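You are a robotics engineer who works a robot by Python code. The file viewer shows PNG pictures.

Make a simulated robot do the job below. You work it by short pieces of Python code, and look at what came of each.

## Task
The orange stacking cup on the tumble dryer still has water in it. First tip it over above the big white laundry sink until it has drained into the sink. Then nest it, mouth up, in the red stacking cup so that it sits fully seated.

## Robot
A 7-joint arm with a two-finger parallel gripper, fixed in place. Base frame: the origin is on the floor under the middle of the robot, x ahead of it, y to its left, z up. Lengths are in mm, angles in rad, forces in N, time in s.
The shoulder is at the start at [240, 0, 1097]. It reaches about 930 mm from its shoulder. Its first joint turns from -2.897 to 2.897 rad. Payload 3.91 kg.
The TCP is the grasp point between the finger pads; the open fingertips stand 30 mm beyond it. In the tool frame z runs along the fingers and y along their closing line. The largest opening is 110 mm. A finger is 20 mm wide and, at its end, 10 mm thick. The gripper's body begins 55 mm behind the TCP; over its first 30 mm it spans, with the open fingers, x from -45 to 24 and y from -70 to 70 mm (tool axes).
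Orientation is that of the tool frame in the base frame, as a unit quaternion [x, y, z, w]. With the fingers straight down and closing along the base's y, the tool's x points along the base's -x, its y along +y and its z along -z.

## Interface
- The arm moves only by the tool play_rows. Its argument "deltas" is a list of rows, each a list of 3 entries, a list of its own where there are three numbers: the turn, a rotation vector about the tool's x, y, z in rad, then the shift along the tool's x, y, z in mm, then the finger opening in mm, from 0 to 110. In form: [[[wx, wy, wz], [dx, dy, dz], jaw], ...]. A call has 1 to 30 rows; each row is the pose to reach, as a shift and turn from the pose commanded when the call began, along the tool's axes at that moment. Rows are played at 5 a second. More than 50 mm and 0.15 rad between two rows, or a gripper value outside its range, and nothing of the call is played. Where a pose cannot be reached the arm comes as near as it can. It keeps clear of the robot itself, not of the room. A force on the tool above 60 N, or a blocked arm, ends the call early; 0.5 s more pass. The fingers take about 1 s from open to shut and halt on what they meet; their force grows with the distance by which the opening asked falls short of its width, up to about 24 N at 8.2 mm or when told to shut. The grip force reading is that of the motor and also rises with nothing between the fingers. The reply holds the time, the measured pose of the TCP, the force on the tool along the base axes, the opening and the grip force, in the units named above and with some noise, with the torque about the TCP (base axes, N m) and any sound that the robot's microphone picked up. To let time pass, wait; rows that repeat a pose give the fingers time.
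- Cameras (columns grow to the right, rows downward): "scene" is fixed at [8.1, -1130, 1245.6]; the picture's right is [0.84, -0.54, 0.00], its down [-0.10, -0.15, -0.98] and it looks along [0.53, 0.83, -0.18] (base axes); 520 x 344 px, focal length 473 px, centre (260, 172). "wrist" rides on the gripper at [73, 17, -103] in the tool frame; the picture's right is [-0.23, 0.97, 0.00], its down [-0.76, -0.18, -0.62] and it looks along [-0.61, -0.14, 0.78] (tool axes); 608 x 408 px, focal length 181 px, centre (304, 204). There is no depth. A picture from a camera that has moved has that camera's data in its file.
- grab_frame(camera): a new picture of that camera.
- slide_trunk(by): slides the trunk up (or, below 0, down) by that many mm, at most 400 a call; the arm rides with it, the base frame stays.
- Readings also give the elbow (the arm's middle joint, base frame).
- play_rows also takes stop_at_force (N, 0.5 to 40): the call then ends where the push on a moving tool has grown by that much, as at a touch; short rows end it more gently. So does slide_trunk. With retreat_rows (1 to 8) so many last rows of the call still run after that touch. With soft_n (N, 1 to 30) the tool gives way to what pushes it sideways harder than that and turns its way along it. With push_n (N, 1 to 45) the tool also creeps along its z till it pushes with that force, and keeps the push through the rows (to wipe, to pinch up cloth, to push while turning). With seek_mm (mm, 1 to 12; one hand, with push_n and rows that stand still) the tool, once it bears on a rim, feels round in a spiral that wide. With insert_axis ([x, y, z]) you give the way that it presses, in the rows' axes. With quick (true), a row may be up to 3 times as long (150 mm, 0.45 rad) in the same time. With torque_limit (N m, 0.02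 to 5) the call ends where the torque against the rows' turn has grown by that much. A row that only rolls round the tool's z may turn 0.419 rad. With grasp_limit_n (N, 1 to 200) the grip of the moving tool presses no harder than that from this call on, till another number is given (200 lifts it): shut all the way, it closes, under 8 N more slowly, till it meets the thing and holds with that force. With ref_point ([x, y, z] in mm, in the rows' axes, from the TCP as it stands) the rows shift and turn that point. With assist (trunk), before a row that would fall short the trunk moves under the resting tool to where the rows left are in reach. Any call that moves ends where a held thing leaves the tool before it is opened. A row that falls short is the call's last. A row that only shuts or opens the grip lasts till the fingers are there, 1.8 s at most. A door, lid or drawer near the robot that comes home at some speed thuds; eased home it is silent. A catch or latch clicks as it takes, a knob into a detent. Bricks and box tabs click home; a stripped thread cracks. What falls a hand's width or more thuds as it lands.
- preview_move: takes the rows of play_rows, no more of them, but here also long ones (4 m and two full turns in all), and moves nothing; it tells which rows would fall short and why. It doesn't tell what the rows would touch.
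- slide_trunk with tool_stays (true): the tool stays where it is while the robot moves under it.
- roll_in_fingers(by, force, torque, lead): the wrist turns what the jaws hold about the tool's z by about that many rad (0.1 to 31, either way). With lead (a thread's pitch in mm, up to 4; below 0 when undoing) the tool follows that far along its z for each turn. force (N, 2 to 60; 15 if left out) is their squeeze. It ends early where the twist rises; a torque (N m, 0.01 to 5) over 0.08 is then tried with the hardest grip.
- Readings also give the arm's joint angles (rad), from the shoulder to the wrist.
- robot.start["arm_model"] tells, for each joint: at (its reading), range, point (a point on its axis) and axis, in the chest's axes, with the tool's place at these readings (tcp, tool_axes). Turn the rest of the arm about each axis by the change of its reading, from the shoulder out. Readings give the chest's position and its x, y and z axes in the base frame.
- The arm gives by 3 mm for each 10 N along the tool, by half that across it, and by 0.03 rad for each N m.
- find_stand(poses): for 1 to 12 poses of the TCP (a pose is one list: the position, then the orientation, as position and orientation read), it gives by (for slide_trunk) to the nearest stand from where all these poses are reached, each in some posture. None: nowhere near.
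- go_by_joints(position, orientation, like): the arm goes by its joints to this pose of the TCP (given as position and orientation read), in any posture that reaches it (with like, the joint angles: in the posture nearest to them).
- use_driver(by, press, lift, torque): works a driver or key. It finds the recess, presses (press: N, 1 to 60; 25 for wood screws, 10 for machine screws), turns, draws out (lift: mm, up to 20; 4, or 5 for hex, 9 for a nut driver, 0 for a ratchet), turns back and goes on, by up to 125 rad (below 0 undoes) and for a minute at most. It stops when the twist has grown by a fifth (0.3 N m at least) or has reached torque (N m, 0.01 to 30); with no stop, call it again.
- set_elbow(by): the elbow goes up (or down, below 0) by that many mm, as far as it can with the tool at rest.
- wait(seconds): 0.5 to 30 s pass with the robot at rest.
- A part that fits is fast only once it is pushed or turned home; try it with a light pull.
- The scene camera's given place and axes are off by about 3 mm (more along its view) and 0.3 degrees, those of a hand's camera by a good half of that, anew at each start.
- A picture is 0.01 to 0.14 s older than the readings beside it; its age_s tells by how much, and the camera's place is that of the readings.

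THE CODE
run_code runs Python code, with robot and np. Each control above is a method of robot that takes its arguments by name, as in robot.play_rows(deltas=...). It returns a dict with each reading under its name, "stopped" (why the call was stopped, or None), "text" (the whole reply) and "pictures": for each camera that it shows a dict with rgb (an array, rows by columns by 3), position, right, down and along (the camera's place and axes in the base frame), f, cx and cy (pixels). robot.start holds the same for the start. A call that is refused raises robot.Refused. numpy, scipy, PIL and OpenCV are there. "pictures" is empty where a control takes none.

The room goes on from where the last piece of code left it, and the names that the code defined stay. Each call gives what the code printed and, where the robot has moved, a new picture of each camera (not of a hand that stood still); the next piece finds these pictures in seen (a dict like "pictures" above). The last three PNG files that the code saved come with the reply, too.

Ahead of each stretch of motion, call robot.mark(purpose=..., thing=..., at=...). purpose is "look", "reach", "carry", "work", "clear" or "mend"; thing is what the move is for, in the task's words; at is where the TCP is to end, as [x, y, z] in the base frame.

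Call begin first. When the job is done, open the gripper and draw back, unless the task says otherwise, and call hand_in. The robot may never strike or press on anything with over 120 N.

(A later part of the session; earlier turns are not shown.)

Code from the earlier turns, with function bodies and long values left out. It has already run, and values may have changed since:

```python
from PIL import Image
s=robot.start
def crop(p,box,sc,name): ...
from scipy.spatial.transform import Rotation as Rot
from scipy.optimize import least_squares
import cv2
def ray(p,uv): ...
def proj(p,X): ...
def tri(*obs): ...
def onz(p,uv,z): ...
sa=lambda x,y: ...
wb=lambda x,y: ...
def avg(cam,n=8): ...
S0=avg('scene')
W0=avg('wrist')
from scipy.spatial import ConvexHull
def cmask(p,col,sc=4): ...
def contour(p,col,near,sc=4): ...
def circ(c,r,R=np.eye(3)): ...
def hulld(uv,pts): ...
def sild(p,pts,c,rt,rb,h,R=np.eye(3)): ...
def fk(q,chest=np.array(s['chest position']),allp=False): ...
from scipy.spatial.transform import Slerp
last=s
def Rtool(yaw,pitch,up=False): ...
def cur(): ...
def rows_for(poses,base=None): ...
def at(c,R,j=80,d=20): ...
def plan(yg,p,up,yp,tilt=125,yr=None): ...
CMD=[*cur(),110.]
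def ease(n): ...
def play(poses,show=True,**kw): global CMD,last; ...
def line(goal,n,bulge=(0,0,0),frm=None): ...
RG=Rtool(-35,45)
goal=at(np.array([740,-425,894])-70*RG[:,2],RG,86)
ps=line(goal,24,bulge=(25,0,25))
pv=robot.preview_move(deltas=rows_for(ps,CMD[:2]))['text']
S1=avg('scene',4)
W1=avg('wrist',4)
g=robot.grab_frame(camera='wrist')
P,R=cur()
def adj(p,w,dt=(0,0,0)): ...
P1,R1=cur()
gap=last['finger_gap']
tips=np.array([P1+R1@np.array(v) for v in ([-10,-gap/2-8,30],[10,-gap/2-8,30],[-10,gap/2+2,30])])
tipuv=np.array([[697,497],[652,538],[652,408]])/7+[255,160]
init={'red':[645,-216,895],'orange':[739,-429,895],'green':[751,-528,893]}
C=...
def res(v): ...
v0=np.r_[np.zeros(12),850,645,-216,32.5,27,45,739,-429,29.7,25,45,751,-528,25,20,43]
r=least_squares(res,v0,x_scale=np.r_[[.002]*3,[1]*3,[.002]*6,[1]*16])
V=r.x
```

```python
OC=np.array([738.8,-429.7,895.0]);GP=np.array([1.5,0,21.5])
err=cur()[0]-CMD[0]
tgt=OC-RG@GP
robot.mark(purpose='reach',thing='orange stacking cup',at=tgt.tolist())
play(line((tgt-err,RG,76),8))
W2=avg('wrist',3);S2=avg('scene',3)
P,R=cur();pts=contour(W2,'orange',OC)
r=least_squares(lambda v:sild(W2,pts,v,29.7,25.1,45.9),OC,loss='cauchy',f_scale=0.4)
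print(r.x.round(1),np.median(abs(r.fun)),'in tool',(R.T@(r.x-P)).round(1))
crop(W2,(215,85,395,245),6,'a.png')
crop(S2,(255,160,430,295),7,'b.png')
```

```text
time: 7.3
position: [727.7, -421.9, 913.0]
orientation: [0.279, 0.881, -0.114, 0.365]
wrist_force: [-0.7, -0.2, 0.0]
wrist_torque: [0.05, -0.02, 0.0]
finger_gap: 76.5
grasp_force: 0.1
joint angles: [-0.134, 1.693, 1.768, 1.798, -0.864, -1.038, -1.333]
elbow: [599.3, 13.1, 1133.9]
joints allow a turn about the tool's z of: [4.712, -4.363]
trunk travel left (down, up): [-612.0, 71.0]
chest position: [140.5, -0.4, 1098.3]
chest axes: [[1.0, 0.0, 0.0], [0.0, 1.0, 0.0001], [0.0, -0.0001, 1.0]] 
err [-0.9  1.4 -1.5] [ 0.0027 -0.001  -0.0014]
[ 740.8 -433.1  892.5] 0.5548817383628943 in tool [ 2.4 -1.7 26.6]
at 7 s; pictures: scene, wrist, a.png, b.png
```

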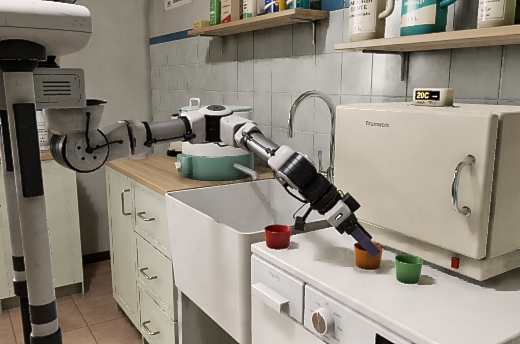

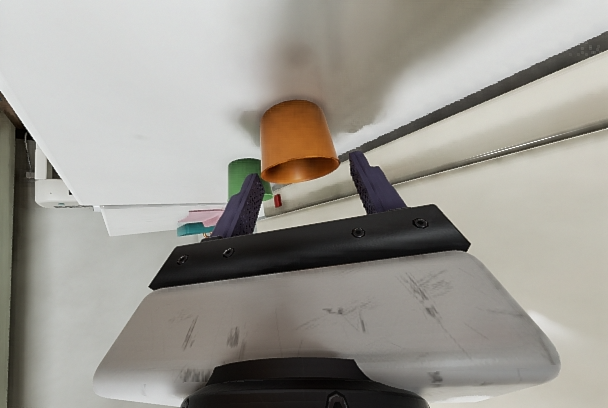

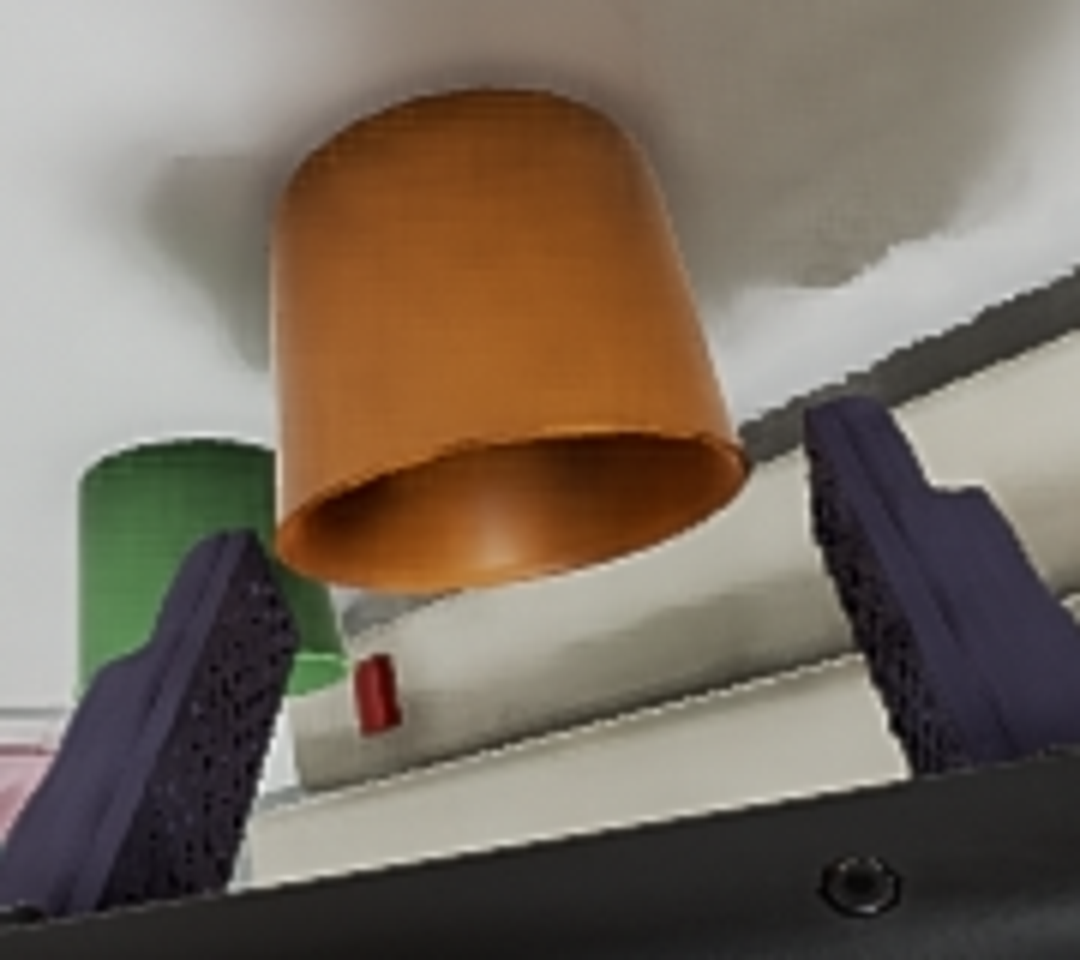

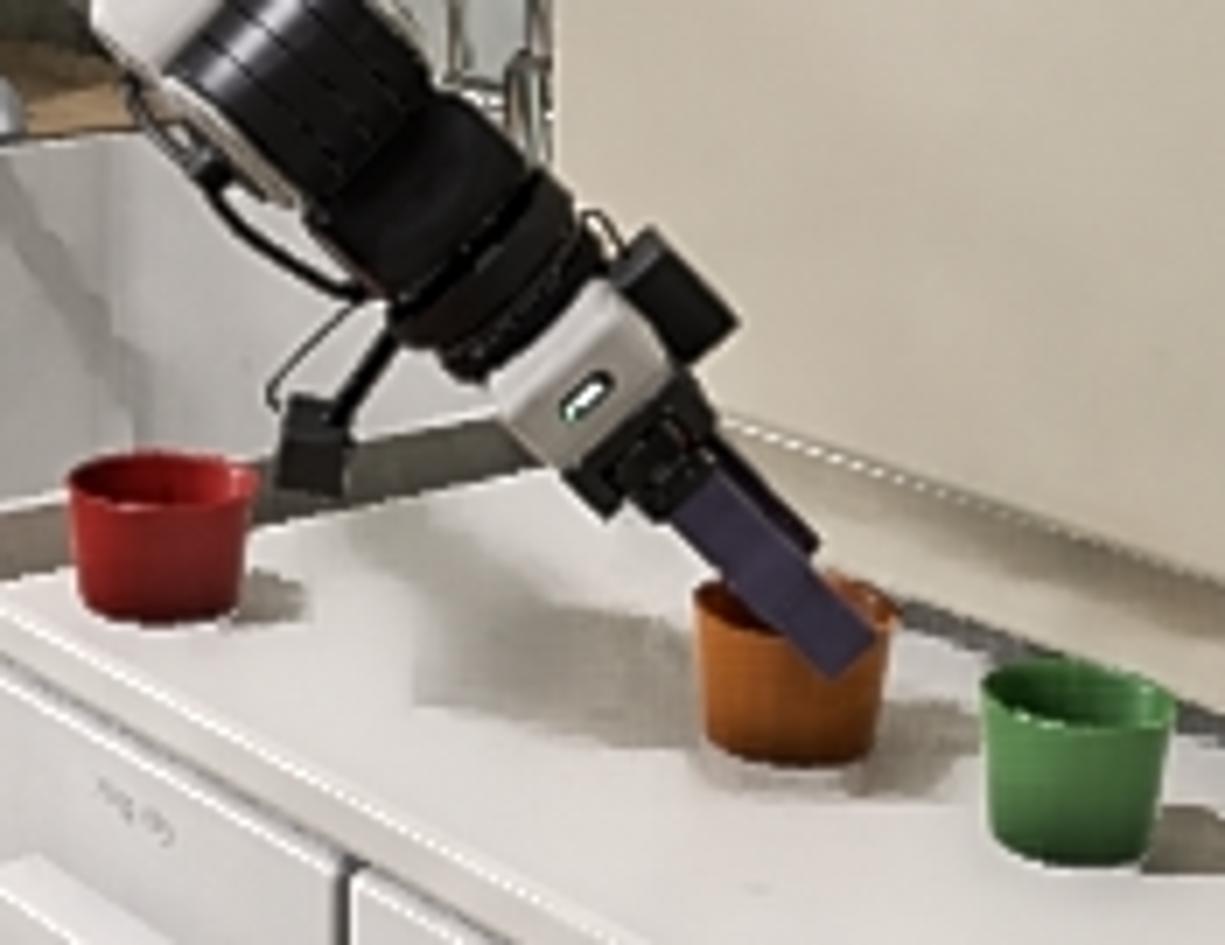

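```python
from scipy.ndimage import map_coordinates
def hullpts(p,c,rt,rb,h,R=np.eye(3)):
    c=np.array(c);uv=proj(p,np.vstack([circ(c,rt,R),circ(c-h*R[:,2],rb,R)]));uv=uv[ConvexHull(uv).vertices]
    uv=np.vstack([uv,uv[:1]]);L=np.r_[0,np.cumsum(np.linalg.norm(np.diff(uv,axis=0),axis=1))]
    t=np.linspace(0,L[-1],160,endpoint=False);q=np.stack([np.interp(t,L,uv[:,0]),np.interp(t,L,uv[:,1])],1)
    d=np.roll(q,-1,0)-np.roll(q,1,0);n=np.stack([d[:,1],-d[:,0]],1);n/=np.linalg.norm(n,axis=1)[:,None]
    return q,n
def edges(p,q,n,w=3):
    t=np.arange(-w,w+.01,0.1);X=q[:,None,:]+t[None,:,None]*n[:,None,:]-0.5
    I=np.stack([map_coordinates(p['rgb'][...,k].astype(float),[X[...,1],X[...,0]],order=3) for k in range(3)],-1)
    G=np.linalg.norm(np.gradient(I,axis=1),axis=2);k=G.argmax(1)
    return (q+t[k][:,None]*n)[(k>1)&(k<len(t)-2)]
def overlay(p,box,sc,name,curves):
    im=np.array(Image.fromarray(p['rgb']).crop(box).resize(((box[2]-box[0])*sc,(box[3]-box[1])*sc),Image.BICUBIC))
    for uv,col in curves:
        for u in (uv-box[:2])*sc: cv2.circle(im,(int(u[0]),int(u[1])),2,col,-1)
    Image.fromarray(im).save(name)
E1=edges(W1,*hullpts(W1,[738.8,-429.5,895.9],29.7,25.1,45.9))
E2=edges(W2,*hullpts(W2,[739.5,-431,894.5],29.7,25.1,45.9))
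f=lambda v:np.r_[sild(W1,E1,v[:3],*v[3:]),sild(W2,E2,v[:3],*v[3:])]
r=least_squares(f,[739,-430,895,29.7,25.1,45.9],loss='cauchy',f_scale=0.3);print(r.x.round(1),np.median(abs(r.fun)))
for p,E in ((W1,E1),(W2,E2)):
    r=least_squares(lambda v:sild(p,E,v[:3],29.7,v[3],v[4]),[*OC,25,46],loss='cauchy',f_scale=0.3)
    print(r.x.round(1),np.median(abs(r.fun)),'in tool',(R.T@(r.x[:3]-P)).round(1))
v=r.x;gap=last['finger_gap']
tp=np.array([P+R@np.array([sx,sy*gap/2,30]) for sx in (-10,10) for sy in (-1,1)])
overlay(W2,(215,85,395,245),6,'a.png',[(E2,(0,255,255)),(proj(W2,circ(v[:3],29.7)),(0,0,255)),(proj(W2,tp),(255,255,0))])
SC=lambda p:adj(p,V[:3],V[3:6])
overlay(S2,(340,220,400,280),16,'b.png',[(proj(SC(S2),circ(v[:3],29.7)),(0,0,255)),(proj(SC(S2),circ(v[:3]-[0,0,v[4]],v[3])),(0,0,255)),(proj(SC(S2),tp),(255,255,0))])
```

```text
[ 757.6 -447.3  884.8   35.1   28.3   52.1] 0.35993912082048496
[ 733.4 -425.   898.7   24.2   44. ] 0.18890642077666087 in tool [ 5.5  0.7 14.6]
[ 735.6 -428.6  893.5   24.3   42. ] 0.17330869729089216 in tool [ 6.5 -1.  21.1]
at 7 s; pictures: a.png, b.png
```

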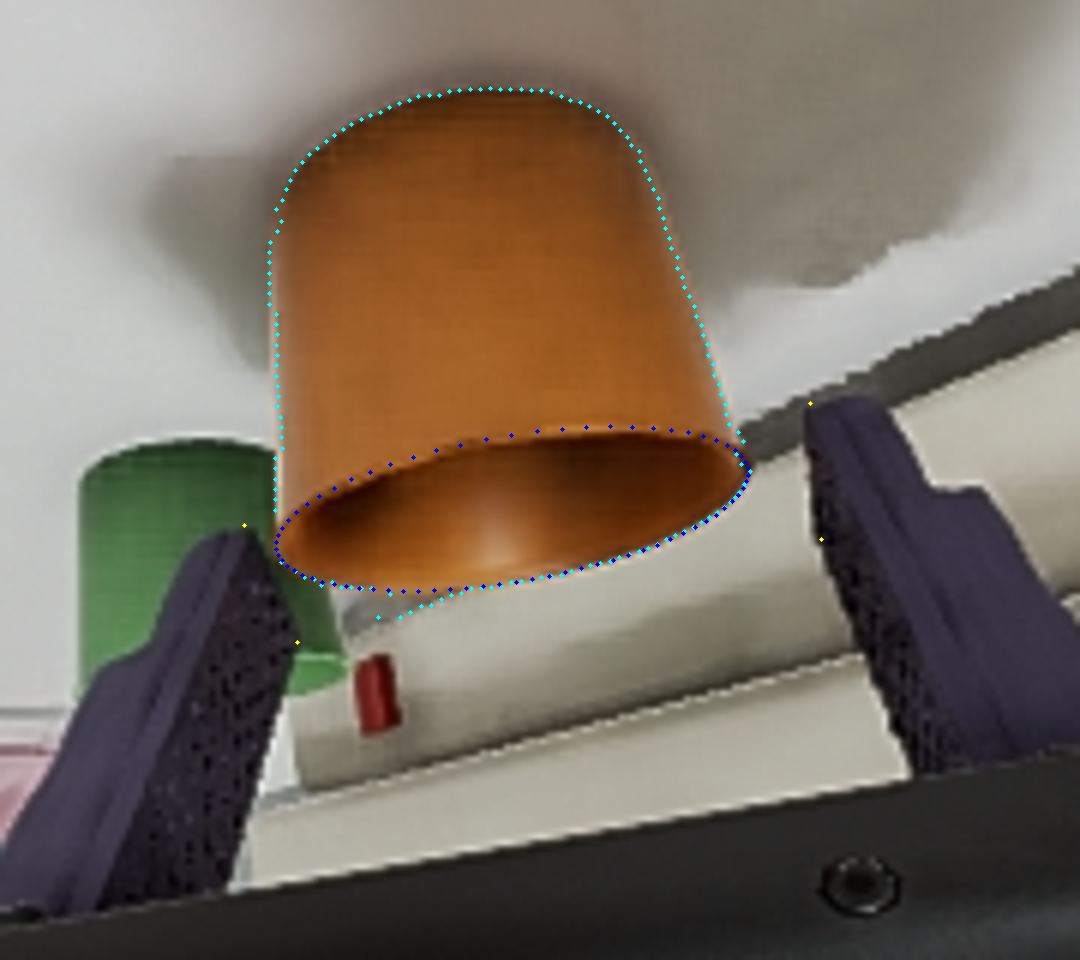

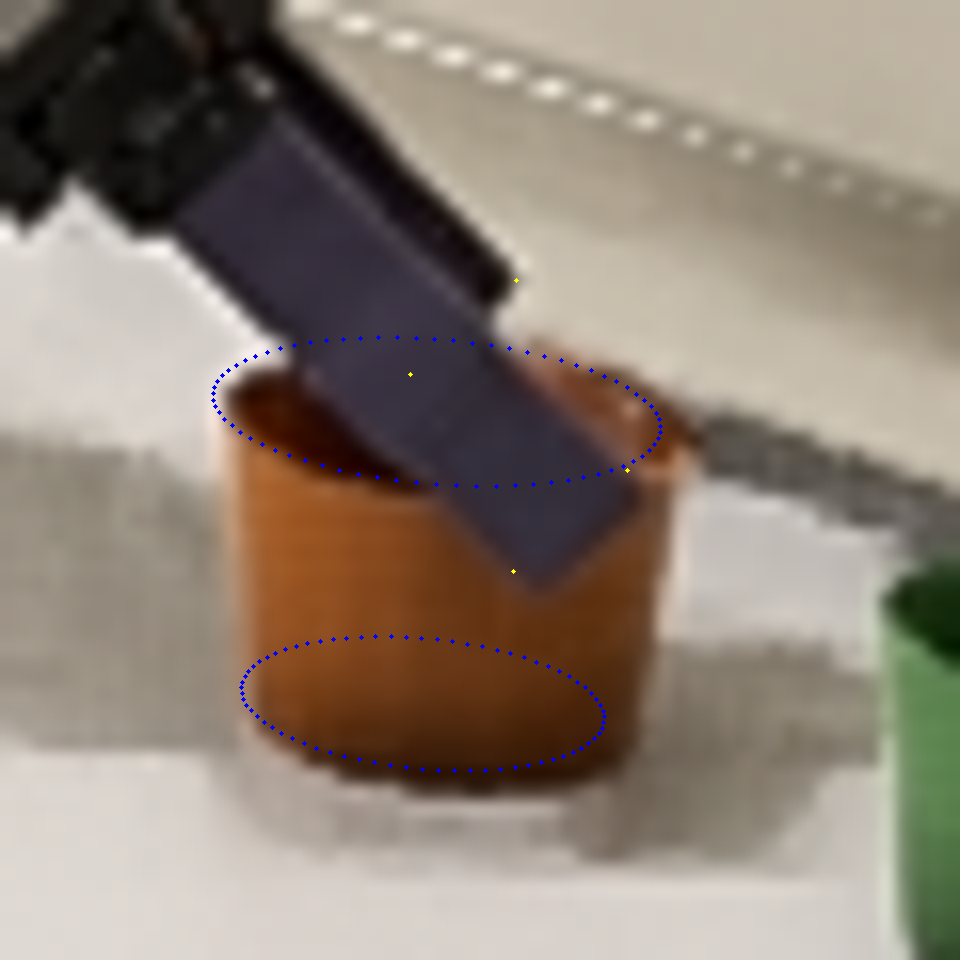

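```python
g1=CMD[0]+np.array([0,0,-4.5])-1.0*RG[:,1]
robot.mark(purpose='reach',thing='orange stacking cup',at=g1.tolist())
play([((CMD[0]+g1)/2,RG,73),(g1,RG,69),(g1,RG,0)],grasp_limit_n=15)
W3=last['pictures']['wrist'];S3=last['pictures']['scene']
crop(W3,(215,85,395,245),6,'a.png');crop(S3,(340,220,400,280),16,'b.png')
```

```text
time: 8.8
position: [727.9, -423.7, 909.3]
orientation: [0.28, 0.88, -0.115, 0.366]
wrist_force: [0.2, -0.5, -0.1]
wrist_torque: [-0.03, 0.01, 0.01]
finger_gap: 59.7
grasp_force: 13.9
joint angles: [-0.129, 1.702, 1.785, 1.798, -0.862, -1.026, -1.349]
elbow: [596.7, 13.6, 1134.6]
joints allow a turn about the tool's z of: [4.712, -4.363]
trunk travel left (down, up): [-612.0, 71.0]
chest position: [139.8, 1.4, 1096.8]
chest axes: [[1.0, 0.0, 0.0], [0.0, 1.0, 0.0], [0.0, 0.0, 1.0]] 
err [-0.1  0.4 -0.7] [ 0.0009 -0.0032 -0.0042]
Traceback (most recent call last):
  File "code11", line 5, in <module>
    W3=last['pictures']['wrist'];S3=last['pictures']['scene']
       ~~~~~~~~~~~~~~~~^^^^^^^^^
KeyError: 'wrist'
at 9 s; pictures: scene, wrist
```

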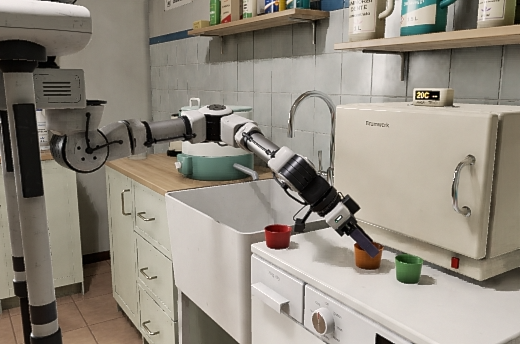

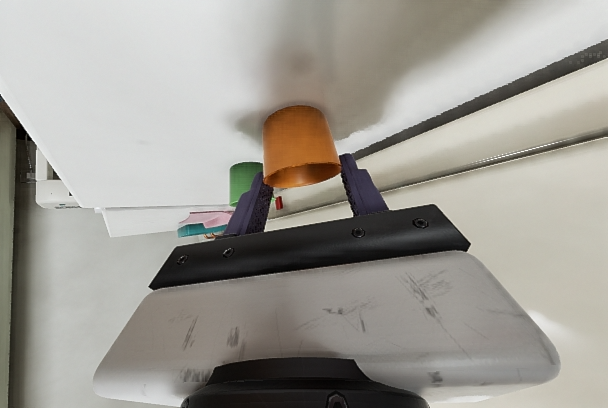

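```python
W3=seen['wrist'];S3=seen['scene']
# wrist camera in tool frame, averaged over the readings so far
def camtool(p,P,R): return np.r_[R.T@(p['position']-P),R.T@p['right'],R.T@p['down'],R.T@p['along']]
CT=[camtool(W0,np.array(s['position']),Rot.from_quat(s['orientation']).as_matrix()),camtool(W1,P1,R1),camtool(W2,P,R),camtool(W3,*cur())]
print(np.round(CT,3))
ct=np.mean(CT,0)
def intool(p):
    q=dict(p);q['position']=np.array([73,17,-103.]);q['right'],q['down'],q['along']=ct[3:6],ct[6:9],ct[9:12];return q
def cupfit(p,v0=(3,0,21,0,0),rb=25.0,h=43.2,free=False):
    q=intool(p);Rc=lambda v:RG.T@Rot.from_rotvec([v[3],v[4],0]).as_matrix();v=np.array(v0,float)
    for it in range(2):
        E=edges(q,*hullpts(q,v[:3],30.5,rb,h,Rc(v)),w=3-it)
        if free:
            r=least_squares(lambda u:sild(q,E,u[:3],30.5,u[3],u[4],RG.T),[*v[:3],rb,h],loss='cauchy',f_scale=0.3);v[:3]=r.x[:3];rb,h=r.x[3:]
        else:
            r=least_squares(lambda u:sild(q,E,u[:3],30.5,rb,h,Rc(u)),v,loss='cauchy',f_scale=0.3);v=r.x
    print('cup in tool',v.round(3),round(rb,1),round(h,1),np.median(abs(r.fun)).round(2));return v,Rc(v)
v,Rc=cupfit(W3,free=True);cupfit(W3)
overlay(W3,(215,85,395,245),6,'a.png',[(proj(intool(W3),circ(v[:3],30.5,Rc)),(0,0,255))])
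crop(S3,(340,220,400,280),16,'b.png')
GP=v[:3].copy()
def hold(c,R,j=0): return (np.array(c,float)-R@GP,R,j)
def bez(pts,u):
    pts=[np.array(p,float) for p in pts]
    while len(pts)>1: pts=[a+(b-a)*u for a,b in zip(pts,pts[1:])]
    return pts[0]
c0=CMD[0]+RG@GP;print(c0)
B=[[*c0,-35],[*(c0+[0,0,130]),-35],[680,-400,1005,-38],[680,-100,1005,-65],[755,150,965,-90]]
carry=[hold(b[:3],Rtool(b[3],45)) for b in (bez(B,u) for u in ease(30))]
print(np.array([bez(B,u) for u in ease(30)]).round()[::2])
pour=[hold([760,160+30*u,950-25*u],Rtool(-90,45+128*u)) for u in (0.25,.5,.75,1)]
print(robot.preview_move(deltas=rows_for(carry[1::2]+pour,CMD[:2]))['text'])
print('spin dryer',onz(SC(S3),(215,180),880))
```

```text
[[ 7.17620e+01  1.90440e+01 -1.01800e+02 -2.29000e-01  9.73000e-01
   1.00000e-03 -7.62000e-01 -1.79000e-01 -6.23000e-01 -6.06000e-01
  -1.44000e-01  7.82000e-01]
 [ 7.10890e+01  1.79780e+01 -1.04128e+02 -2.27000e-01  9.74000e-01
   1.00000e-03 -7.62000e-01 -1.77000e-01 -6.22000e-01 -6.06000e-01
  -1.42000e-01  7.83000e-01]
 [ 7.15780e+01  1.69240e+01 -1.01930e+02 -2.28000e-01  9.74000e-01
   1.00000e-03 -7.61000e-01 -1.77000e-01 -6.24000e-01 -6.08000e-01
  -1.43000e-01  7.81000e-01]
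 [ 7.27560e+01  1.67610e+01 -1.04034e+02 -2.25000e-01  9.74000e-01
   1.00000e-03 -7.62000e-01 -1.76000e-01 -6.23000e-01 -6.07000e-01
  -1.41000e-01  7.82000e-01]]
cup in tool [ 3.558 -0.126 19.878  0.     0.   ] 24.8 42.8 0.19
cup in tool [ 3.0610e+00 -8.6000e-02  2.0627e+01 -6.0000e-03  2.0000e-03] 25.0 43.2 0.19
[ 737.39256778 -430.82788907  893.43139988]
[[ 737. -431.  895.  -35.]
 [ 737. -431.  906.  -35.]
 [ 736. -430.  924.  -35.]
 [ 733. -426.  947.  -35.]
 [ 727. -416.  968.  -36.]
 [ 718. -394.  985.  -38.]
 [ 710. -356.  996.  -42.]
 [ 703. -300. 1000.  -47.]
 [ 700. -228. 1000.  -54.]
 [ 703. -144.  996.  -62.]
 [ 711.  -59.  989.  -70.]
 [ 724.   19.  982.  -77.]
 [ 737.   82.  975.  -83.]
 [ 748.  125.  969.  -88.]
 [ 754.  147.  965.  -90.]]
every row is in reach
spin dryer [806.9 429.7 880. ]
at 9 s; pictures: scene, wrist, a.png, b.png
```

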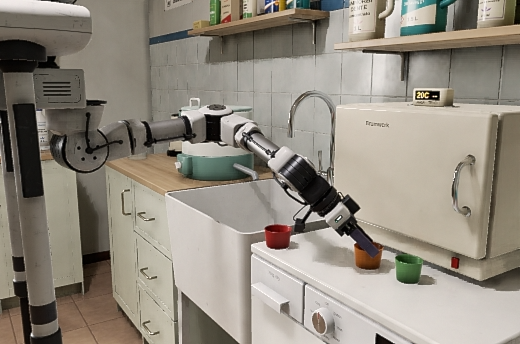

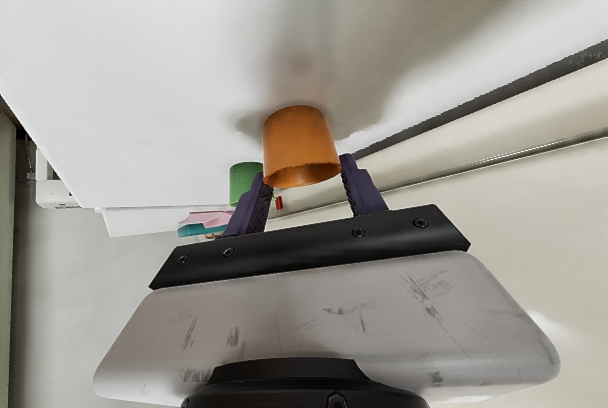

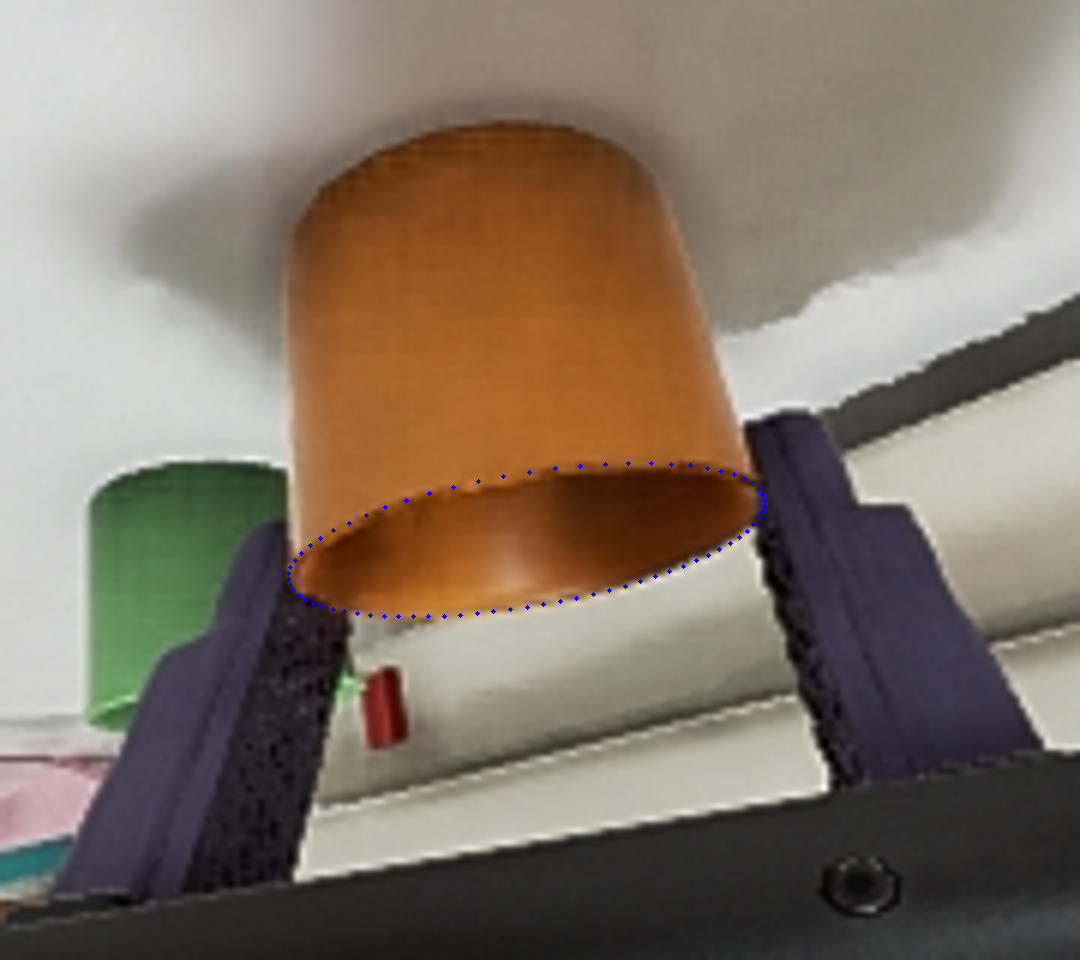

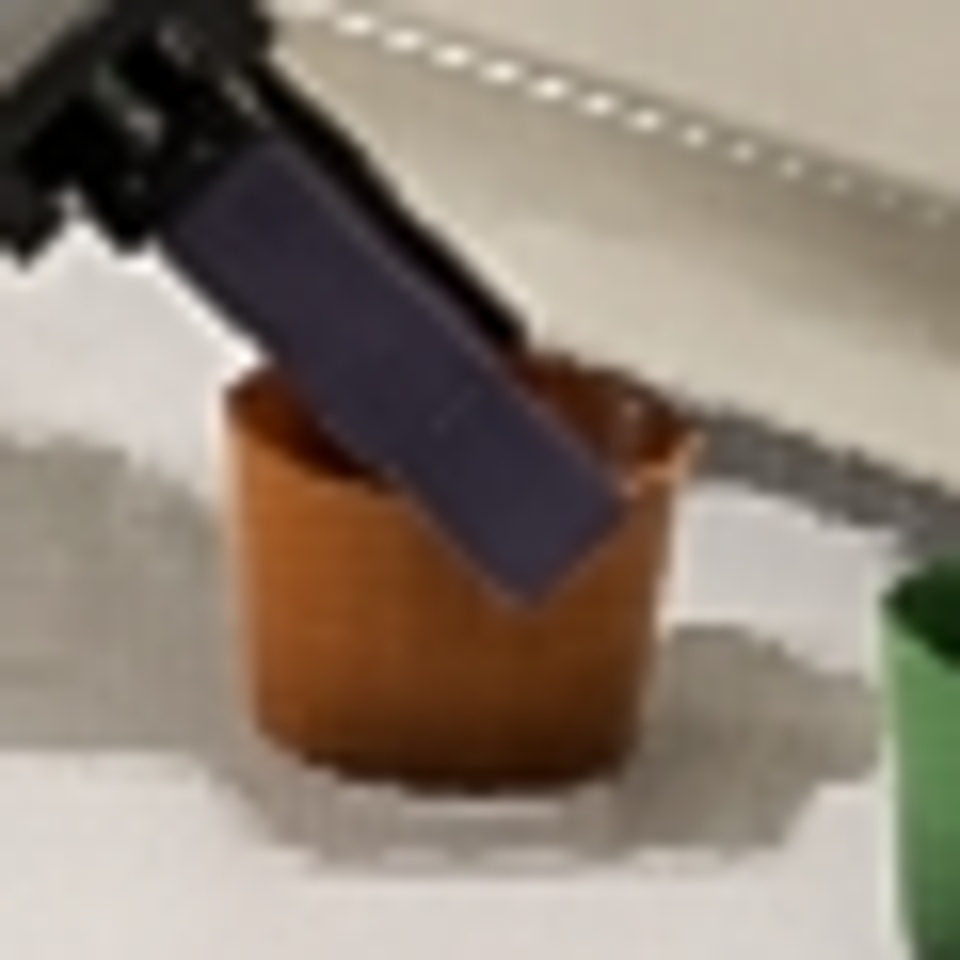

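```python
B=[[*c0,-35],[*(c0+[0,0,130]),-35],[680,-400,1005,-38],[680,-120,1005,-65],[760,110,955,-90]]
carry=[hold(b[:3],Rtool(b[3],45)) for b in (bez(B,u) for u in ease(30))]
robot.mark(purpose='carry',thing='orange stacking cup',at=carry[-1][0].tolist())
play(carry)
W4=avg('wrist',1);cupfit(W4)
```

```text
time: 15.3
position: [759.3, 122.4, 970.7]
orientation: [0.653, 0.654, -0.272, 0.268]
wrist_force: [-0.7, -0.6, -0.6]
wrist_torque: [0.01, 0.0, 0.02]
finger_gap: 59.6
grasp_force: 13.7
joint angles: [-1.183, 1.449, 1.381, 1.45, -2.182, -1.529, 1.274]
elbow: [408.3, 316.1, 1062.8]
joints allow a turn about the tool's z of: [1.745, -4.712]
trunk travel left (down, up): [-612.0, 71.0]
chest position: [139.8, 1.4, 1097.1]
chest axes: [[1.0, 0.0, 0.0], [0.0, 1.0, 0.0], [0.0, 0.0, 1.0]] 
err [-0.8  0.9 -0.9] [ 0.0018  0.0058 -0.0009]
cup in tool [ 3.1550e+00  2.1200e-01  2.0593e+01 -7.0000e-03  1.6000e-02] 25.0 43.2 0.23
at 15 s; pictures: scene, wrist
```

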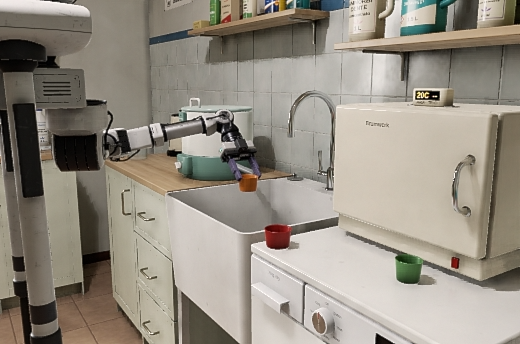

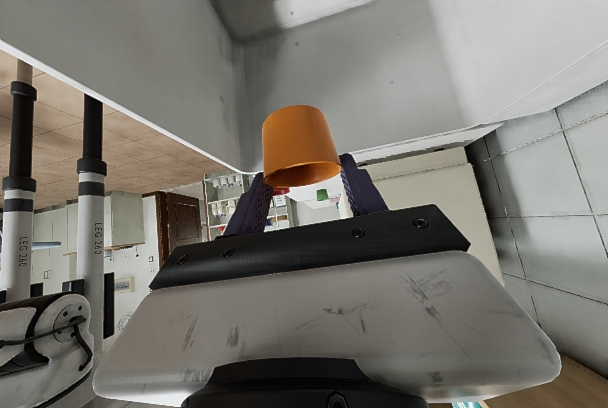

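```python
PB=[[760,110,955],[775,150,875],[770,200,932]]
TILT=126
pp=lambda u:hold(bez(PB,u),Rtool(-90,45+TILT*u))
p1=[pp(0.55*u) for u in ease(18)];p2=[pp(0.55+0.45*u) for u in ease(14)]
pv=robot.preview_move(deltas=rows_for((p1+p2)[1::2],CMD[:2]))['text'];print(pv)
if 'every row' in pv:
    robot.mark(purpose='work',thing='orange stacking cup',at=p2[-1][0].tolist())
    play(p1)
    W5=avg('wrist',1);S5=avg('scene',1)
    if last['stopped'] is None and last['elbow'][2]>980:
        play(p2)
        last=robot.wait(seconds=2.5);print(last['text'])
    crop(W5,(180,40,430,260),4,'a.png');crop(S5,(160,100,340,260),6,'b.png')
```

```text
every row is in reach
time: 19.3
position: [770.1, 146.6, 925.0]
orientation: [0.691, 0.69, 0.15, -0.151]
wrist_force: [0.2, 0.2, 0.1]
wrist_torque: [0.01, 0.0, 0.01]
finger_gap: 59.3
grasp_force: 13.5
joint angles: [-0.925, 1.855, 1.798, 1.674, -1.511, -1.604, 0.853]
elbow: [474.4, 259.0, 1190.6]
joints allow a turn about the tool's z of: [2.094, -3.84]
trunk travel left (down, up): [-612.0, 71.0]
chest position: [140.4, 1.3, 1097.9]
chest axes: [[1.0, 0.0, 0.0], [0.0, 1.0, 0.0], [0.0, 0.0, 1.0]] 
err [-0.5  1.  -0.1] [ 0.0051  0.0017 -0.0011]
time: 22.8
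position: [771.4, 180.8, 932.6]
orientation: [0.538, 0.537, 0.461, -0.458]
wrist_force: [0.4, 0.2, -0.4]
wrist_torque: [-0.03, 0.05, 0.0]
finger_gap: 59.3
grasp_force: 13.0
joint angles: [-0.534, 1.902, 2.325, 1.618, -1.105, -2.011, 0.616]
elbow: [553.4, 156.7, 1192.9]
joints allow a turn about the tool's z of: [2.443, -3.491]
trunk travel left (down, up): [-612.0, 71.0]
chest position: [140.3, 1.2, 1097.8]
chest axes: [[1.0, 0.0, 0.0001], [0.0, 1.0, 0.0002], [-0.0001, -0.0002, 1.0]] 
err [1.3 1.  1. ] [ 0.0009 -0.0023 -0.0038]
time: 25.3
position: [771.4, 181.0, 932.4]
orientation: [0.538, 0.538, 0.46, -0.458]
wrist_force: [0.3, 0.0, -0.4]
mean force: [0.08, 0.1, -0.14]
wrist_torque: [-0.01, 0.01, 0.03]
finger_gap: 59.3
grasp_force: 13.5
joint angles: [-0.536, 1.902, 2.323, 1.618, -1.105, -2.011, 0.618]
elbow: [553.4, 156.7, 1192.9]
trunk travel left (down, up): [-612.0, 71.0]
chest position: [140.4, 1.3, 1097.8]
chest axes: [[1.0, 0.0, 0.0], [0.0, 1.0, 0.0], [0.0, 0.0, 1.0]]
at 25 s; pictures: scene, wrist, a.png, b.png
```

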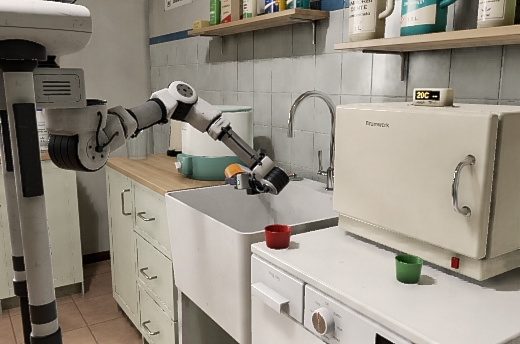

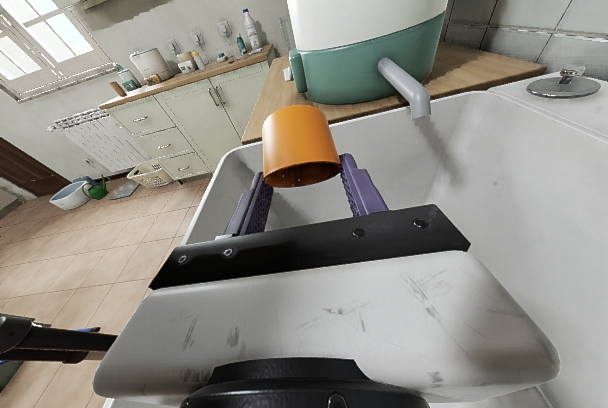

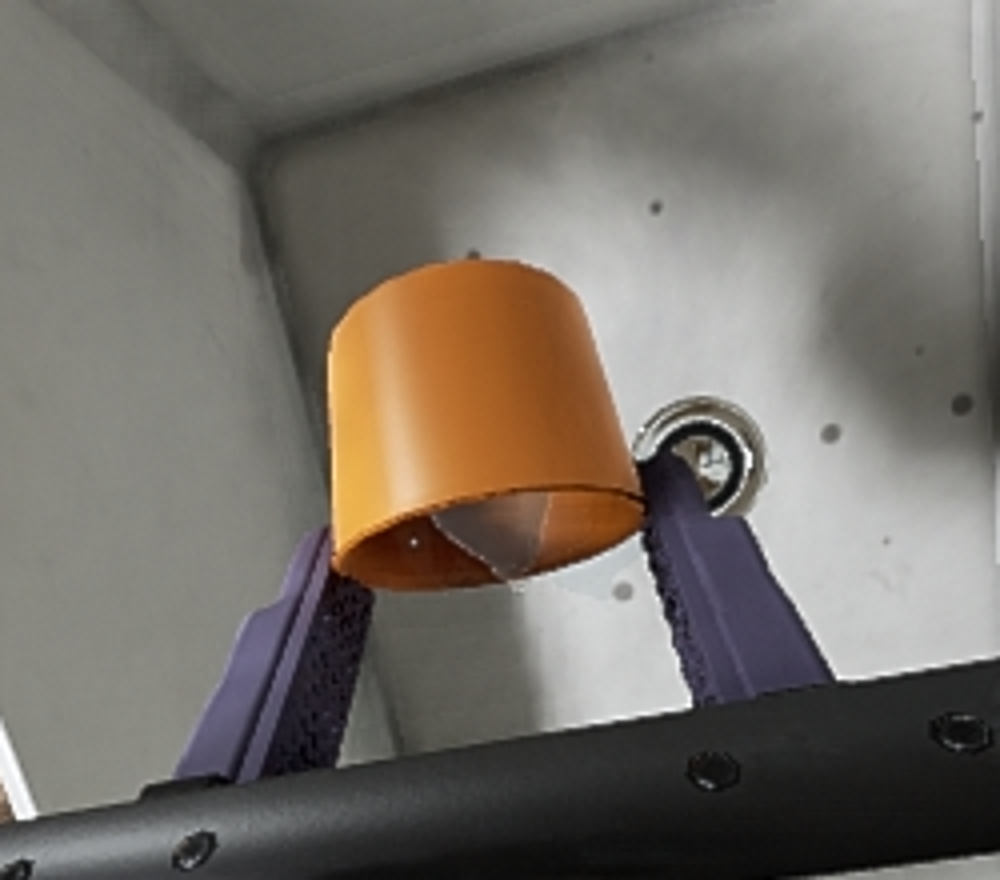

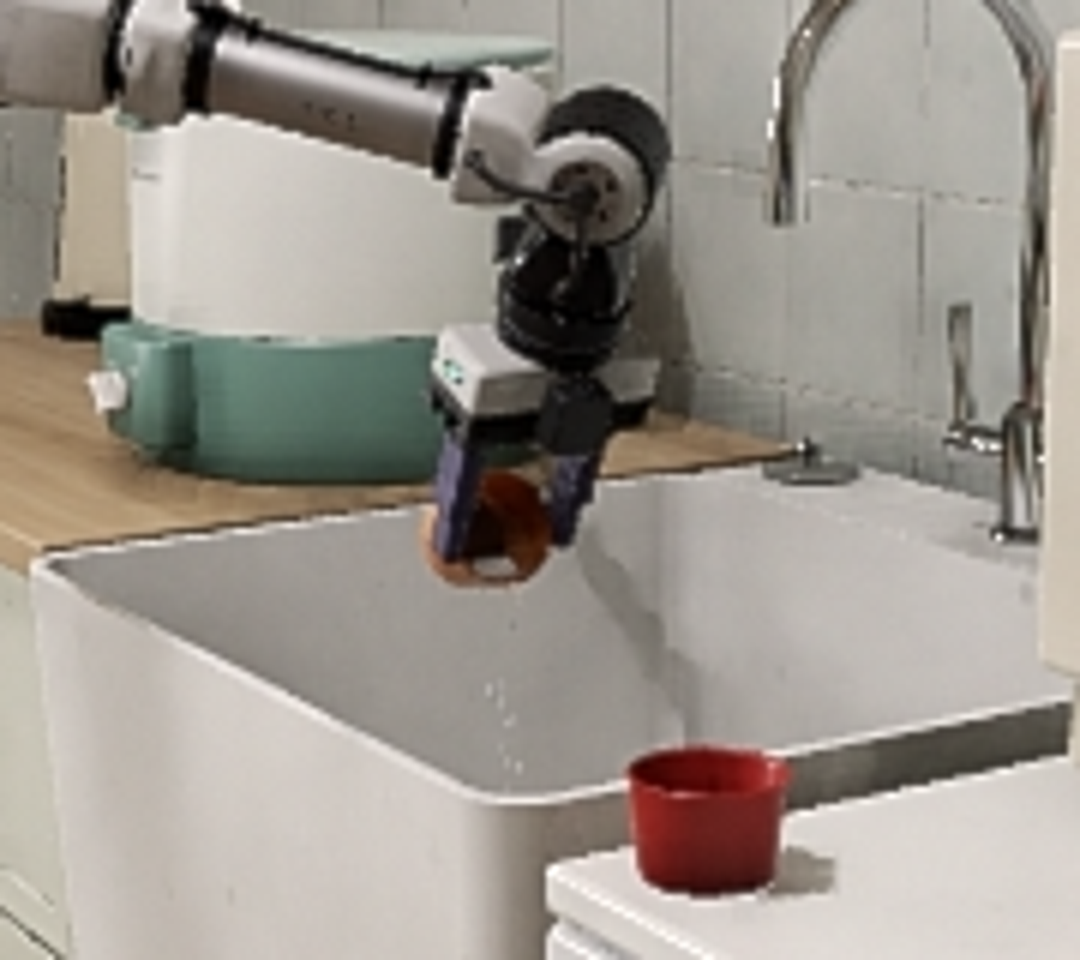

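```python
W6=seen['wrist'];S6=seen['scene'];cupfit(W6)
crop(W6,(215,85,395,245),6,'a.png');crop(S6,(160,100,340,260),6,'b.png')
RC=np.array([644.2,-219.3,892.5]);YR=-55
RN=Rtool(YR,45)
# one flowing path: right the cup over the basin, then on to above the red cup
from scipy.interpolate import PchipInterpolator
K=np.array([[770,200,932,-90,171],[770,175,925,-90,140],[760,130,940,-88,90],[730,40,972,-80,52],[680,-100,985,-67,45],[*(RC+[0,0,66]),YR,45]])
kt=[0,0.17,0.43,0.66,0.84,1]
sp=PchipInterpolator(kt,K)
t=np.arange(1,31)/30;vel=np.minimum(1,np.minimum(t/0.15,(1.03-t)/0.2));U=np.cumsum(vel)/vel.sum()
back=[hold(b[:3],Rtool(b[3],b[4])) for b in sp(U)]
al=[CMD]+back
print(max(np.linalg.norm(a[0]-b[0]) for a,b in zip(al,al[1:])),max(Rot.from_matrix(a[1].T@b[1]).magnitude() for a,b in zip(al,al[1:])))
print(robot.preview_move(deltas=rows_for(back[1:]+[hold(RC+[0,0,10],RN)],CMD[:2]))['text'])
```

```text
cup in tool [3.4460e+00 3.5000e-02 1.9371e+01 1.1000e-02 1.5000e-02] 25.0 43.2 0.2
35.7300929449334 0.13740529086638265
every row is in reach
at 25 s; pictures: scene, wrist, a.png, b.png
```

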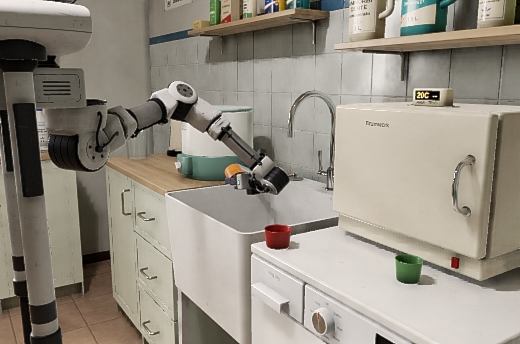

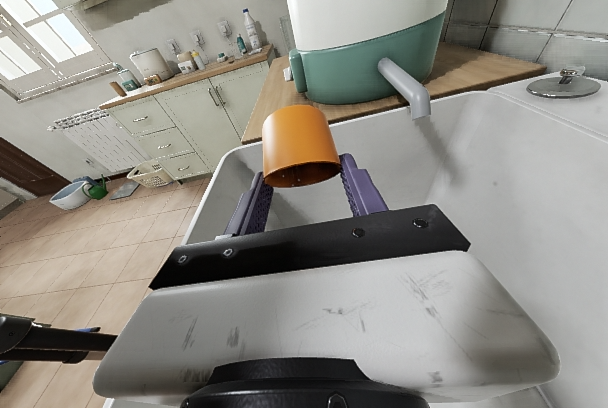

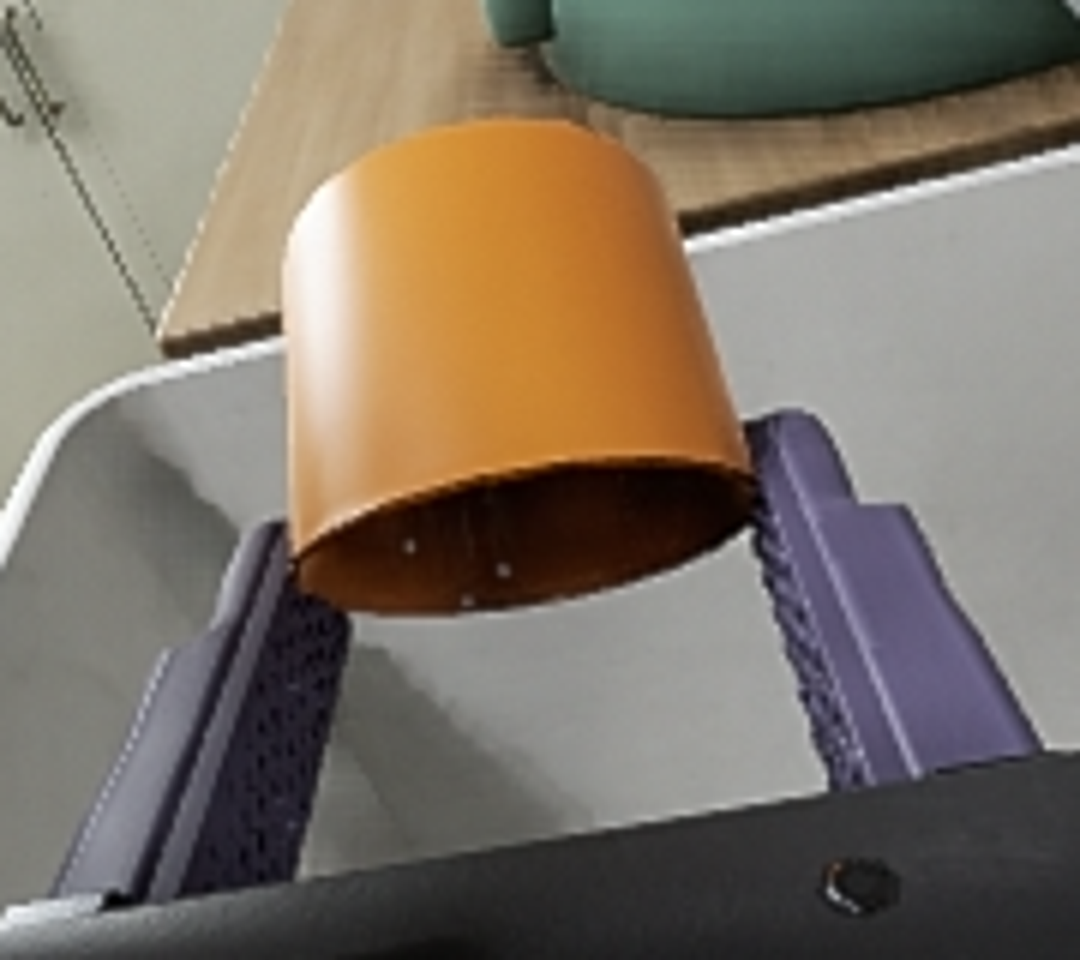

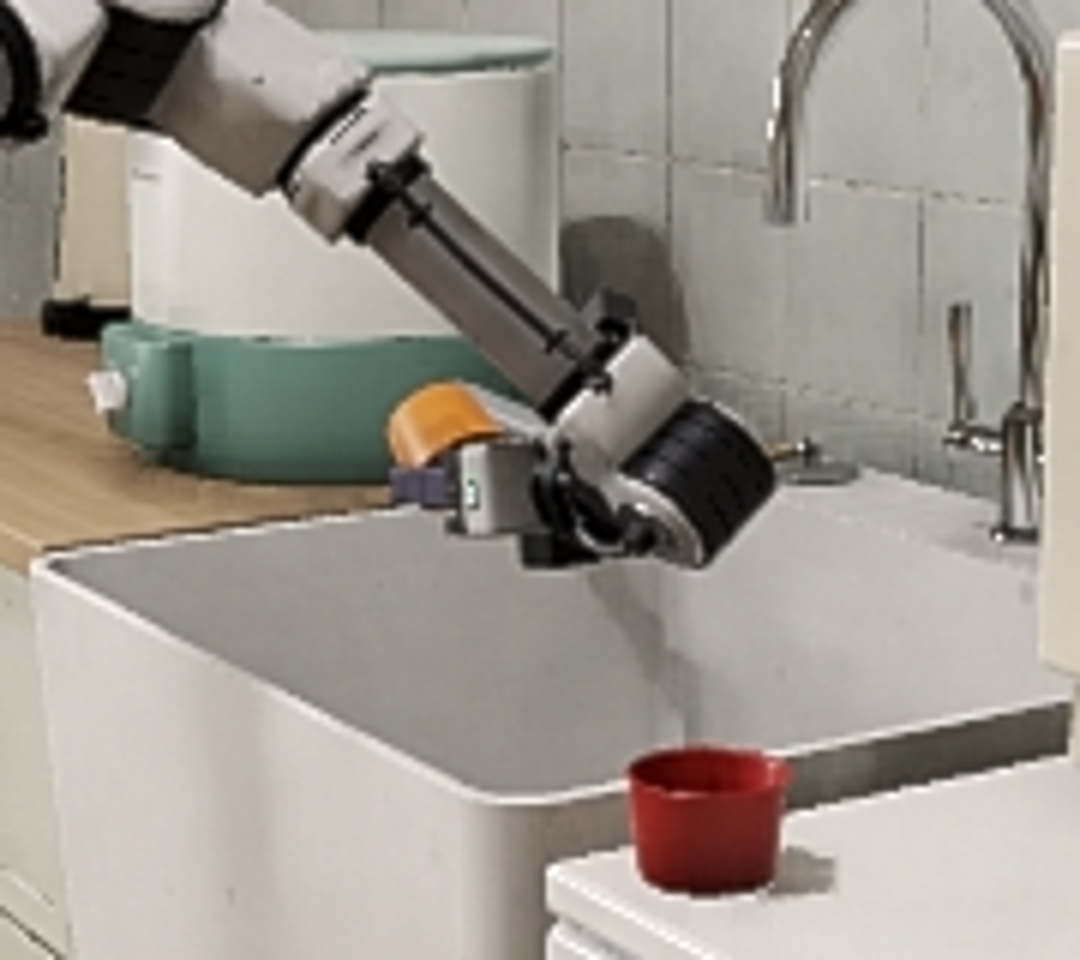

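```python
YR=-45;RN=Rtool(YR,45);K[-1,3]=YR;K[-2,3]=-62;K[-3,3]=-78
back=[hold(b[:3],Rtool(b[3],b[4])) for b in PchipInterpolator(kt,K)(U)]
pv=robot.preview_move(deltas=rows_for(back[1:]+[hold(RC+[0,0,10],RN)],CMD[:2]))['text'];print(pv)
if 'every row' in pv:
    robot.mark(purpose='carry',thing='orange stacking cup',at=back[-1][0].tolist())
    play(back)
    W7=avg('wrist',1);S7=avg('scene',1);v,Rc=cupfit(W7)
    crop(W7,(195,20,395,220),5,'a.png');crop(S7,(245,180,315,260),13,'b.png')
```

```text
every row is in reach
time: 31.5
position: [633.7, -210.0, 975.6]
orientation: [0.354, 0.854, -0.145, 0.353]
wrist_force: [0.6, -0.4, -1.0]
wrist_torque: [-0.02, -0.03, 0.0]
finger_gap: 59.3
grasp_force: 13.4
joint angles: [-0.876, 1.752, 1.557, 2.443, -1.038, -0.939, -1.035]
elbow: [491.5, 248.0, 1161.3]
joints allow a turn about the tool's z of: [4.363, -2.793]
trunk travel left (down, up): [-612.0, 71.0]
chest position: [140.5, 1.2, 1097.4]
chest axes: [[1.0, 0.0, -0.0001], [0.0, 1.0, 0.0001], [0.0001, -0.0001, 1.0]] 
err [-2.4  1.1  0.5] [0.0033 0.0001 0.0004]
cup in tool [3.5120e+00 1.3200e-01 2.0072e+01 1.0000e-03 7.0000e-03] 25.0 43.2 0.22
at 32 s; pictures: scene, wrist, a.png, b.png
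```

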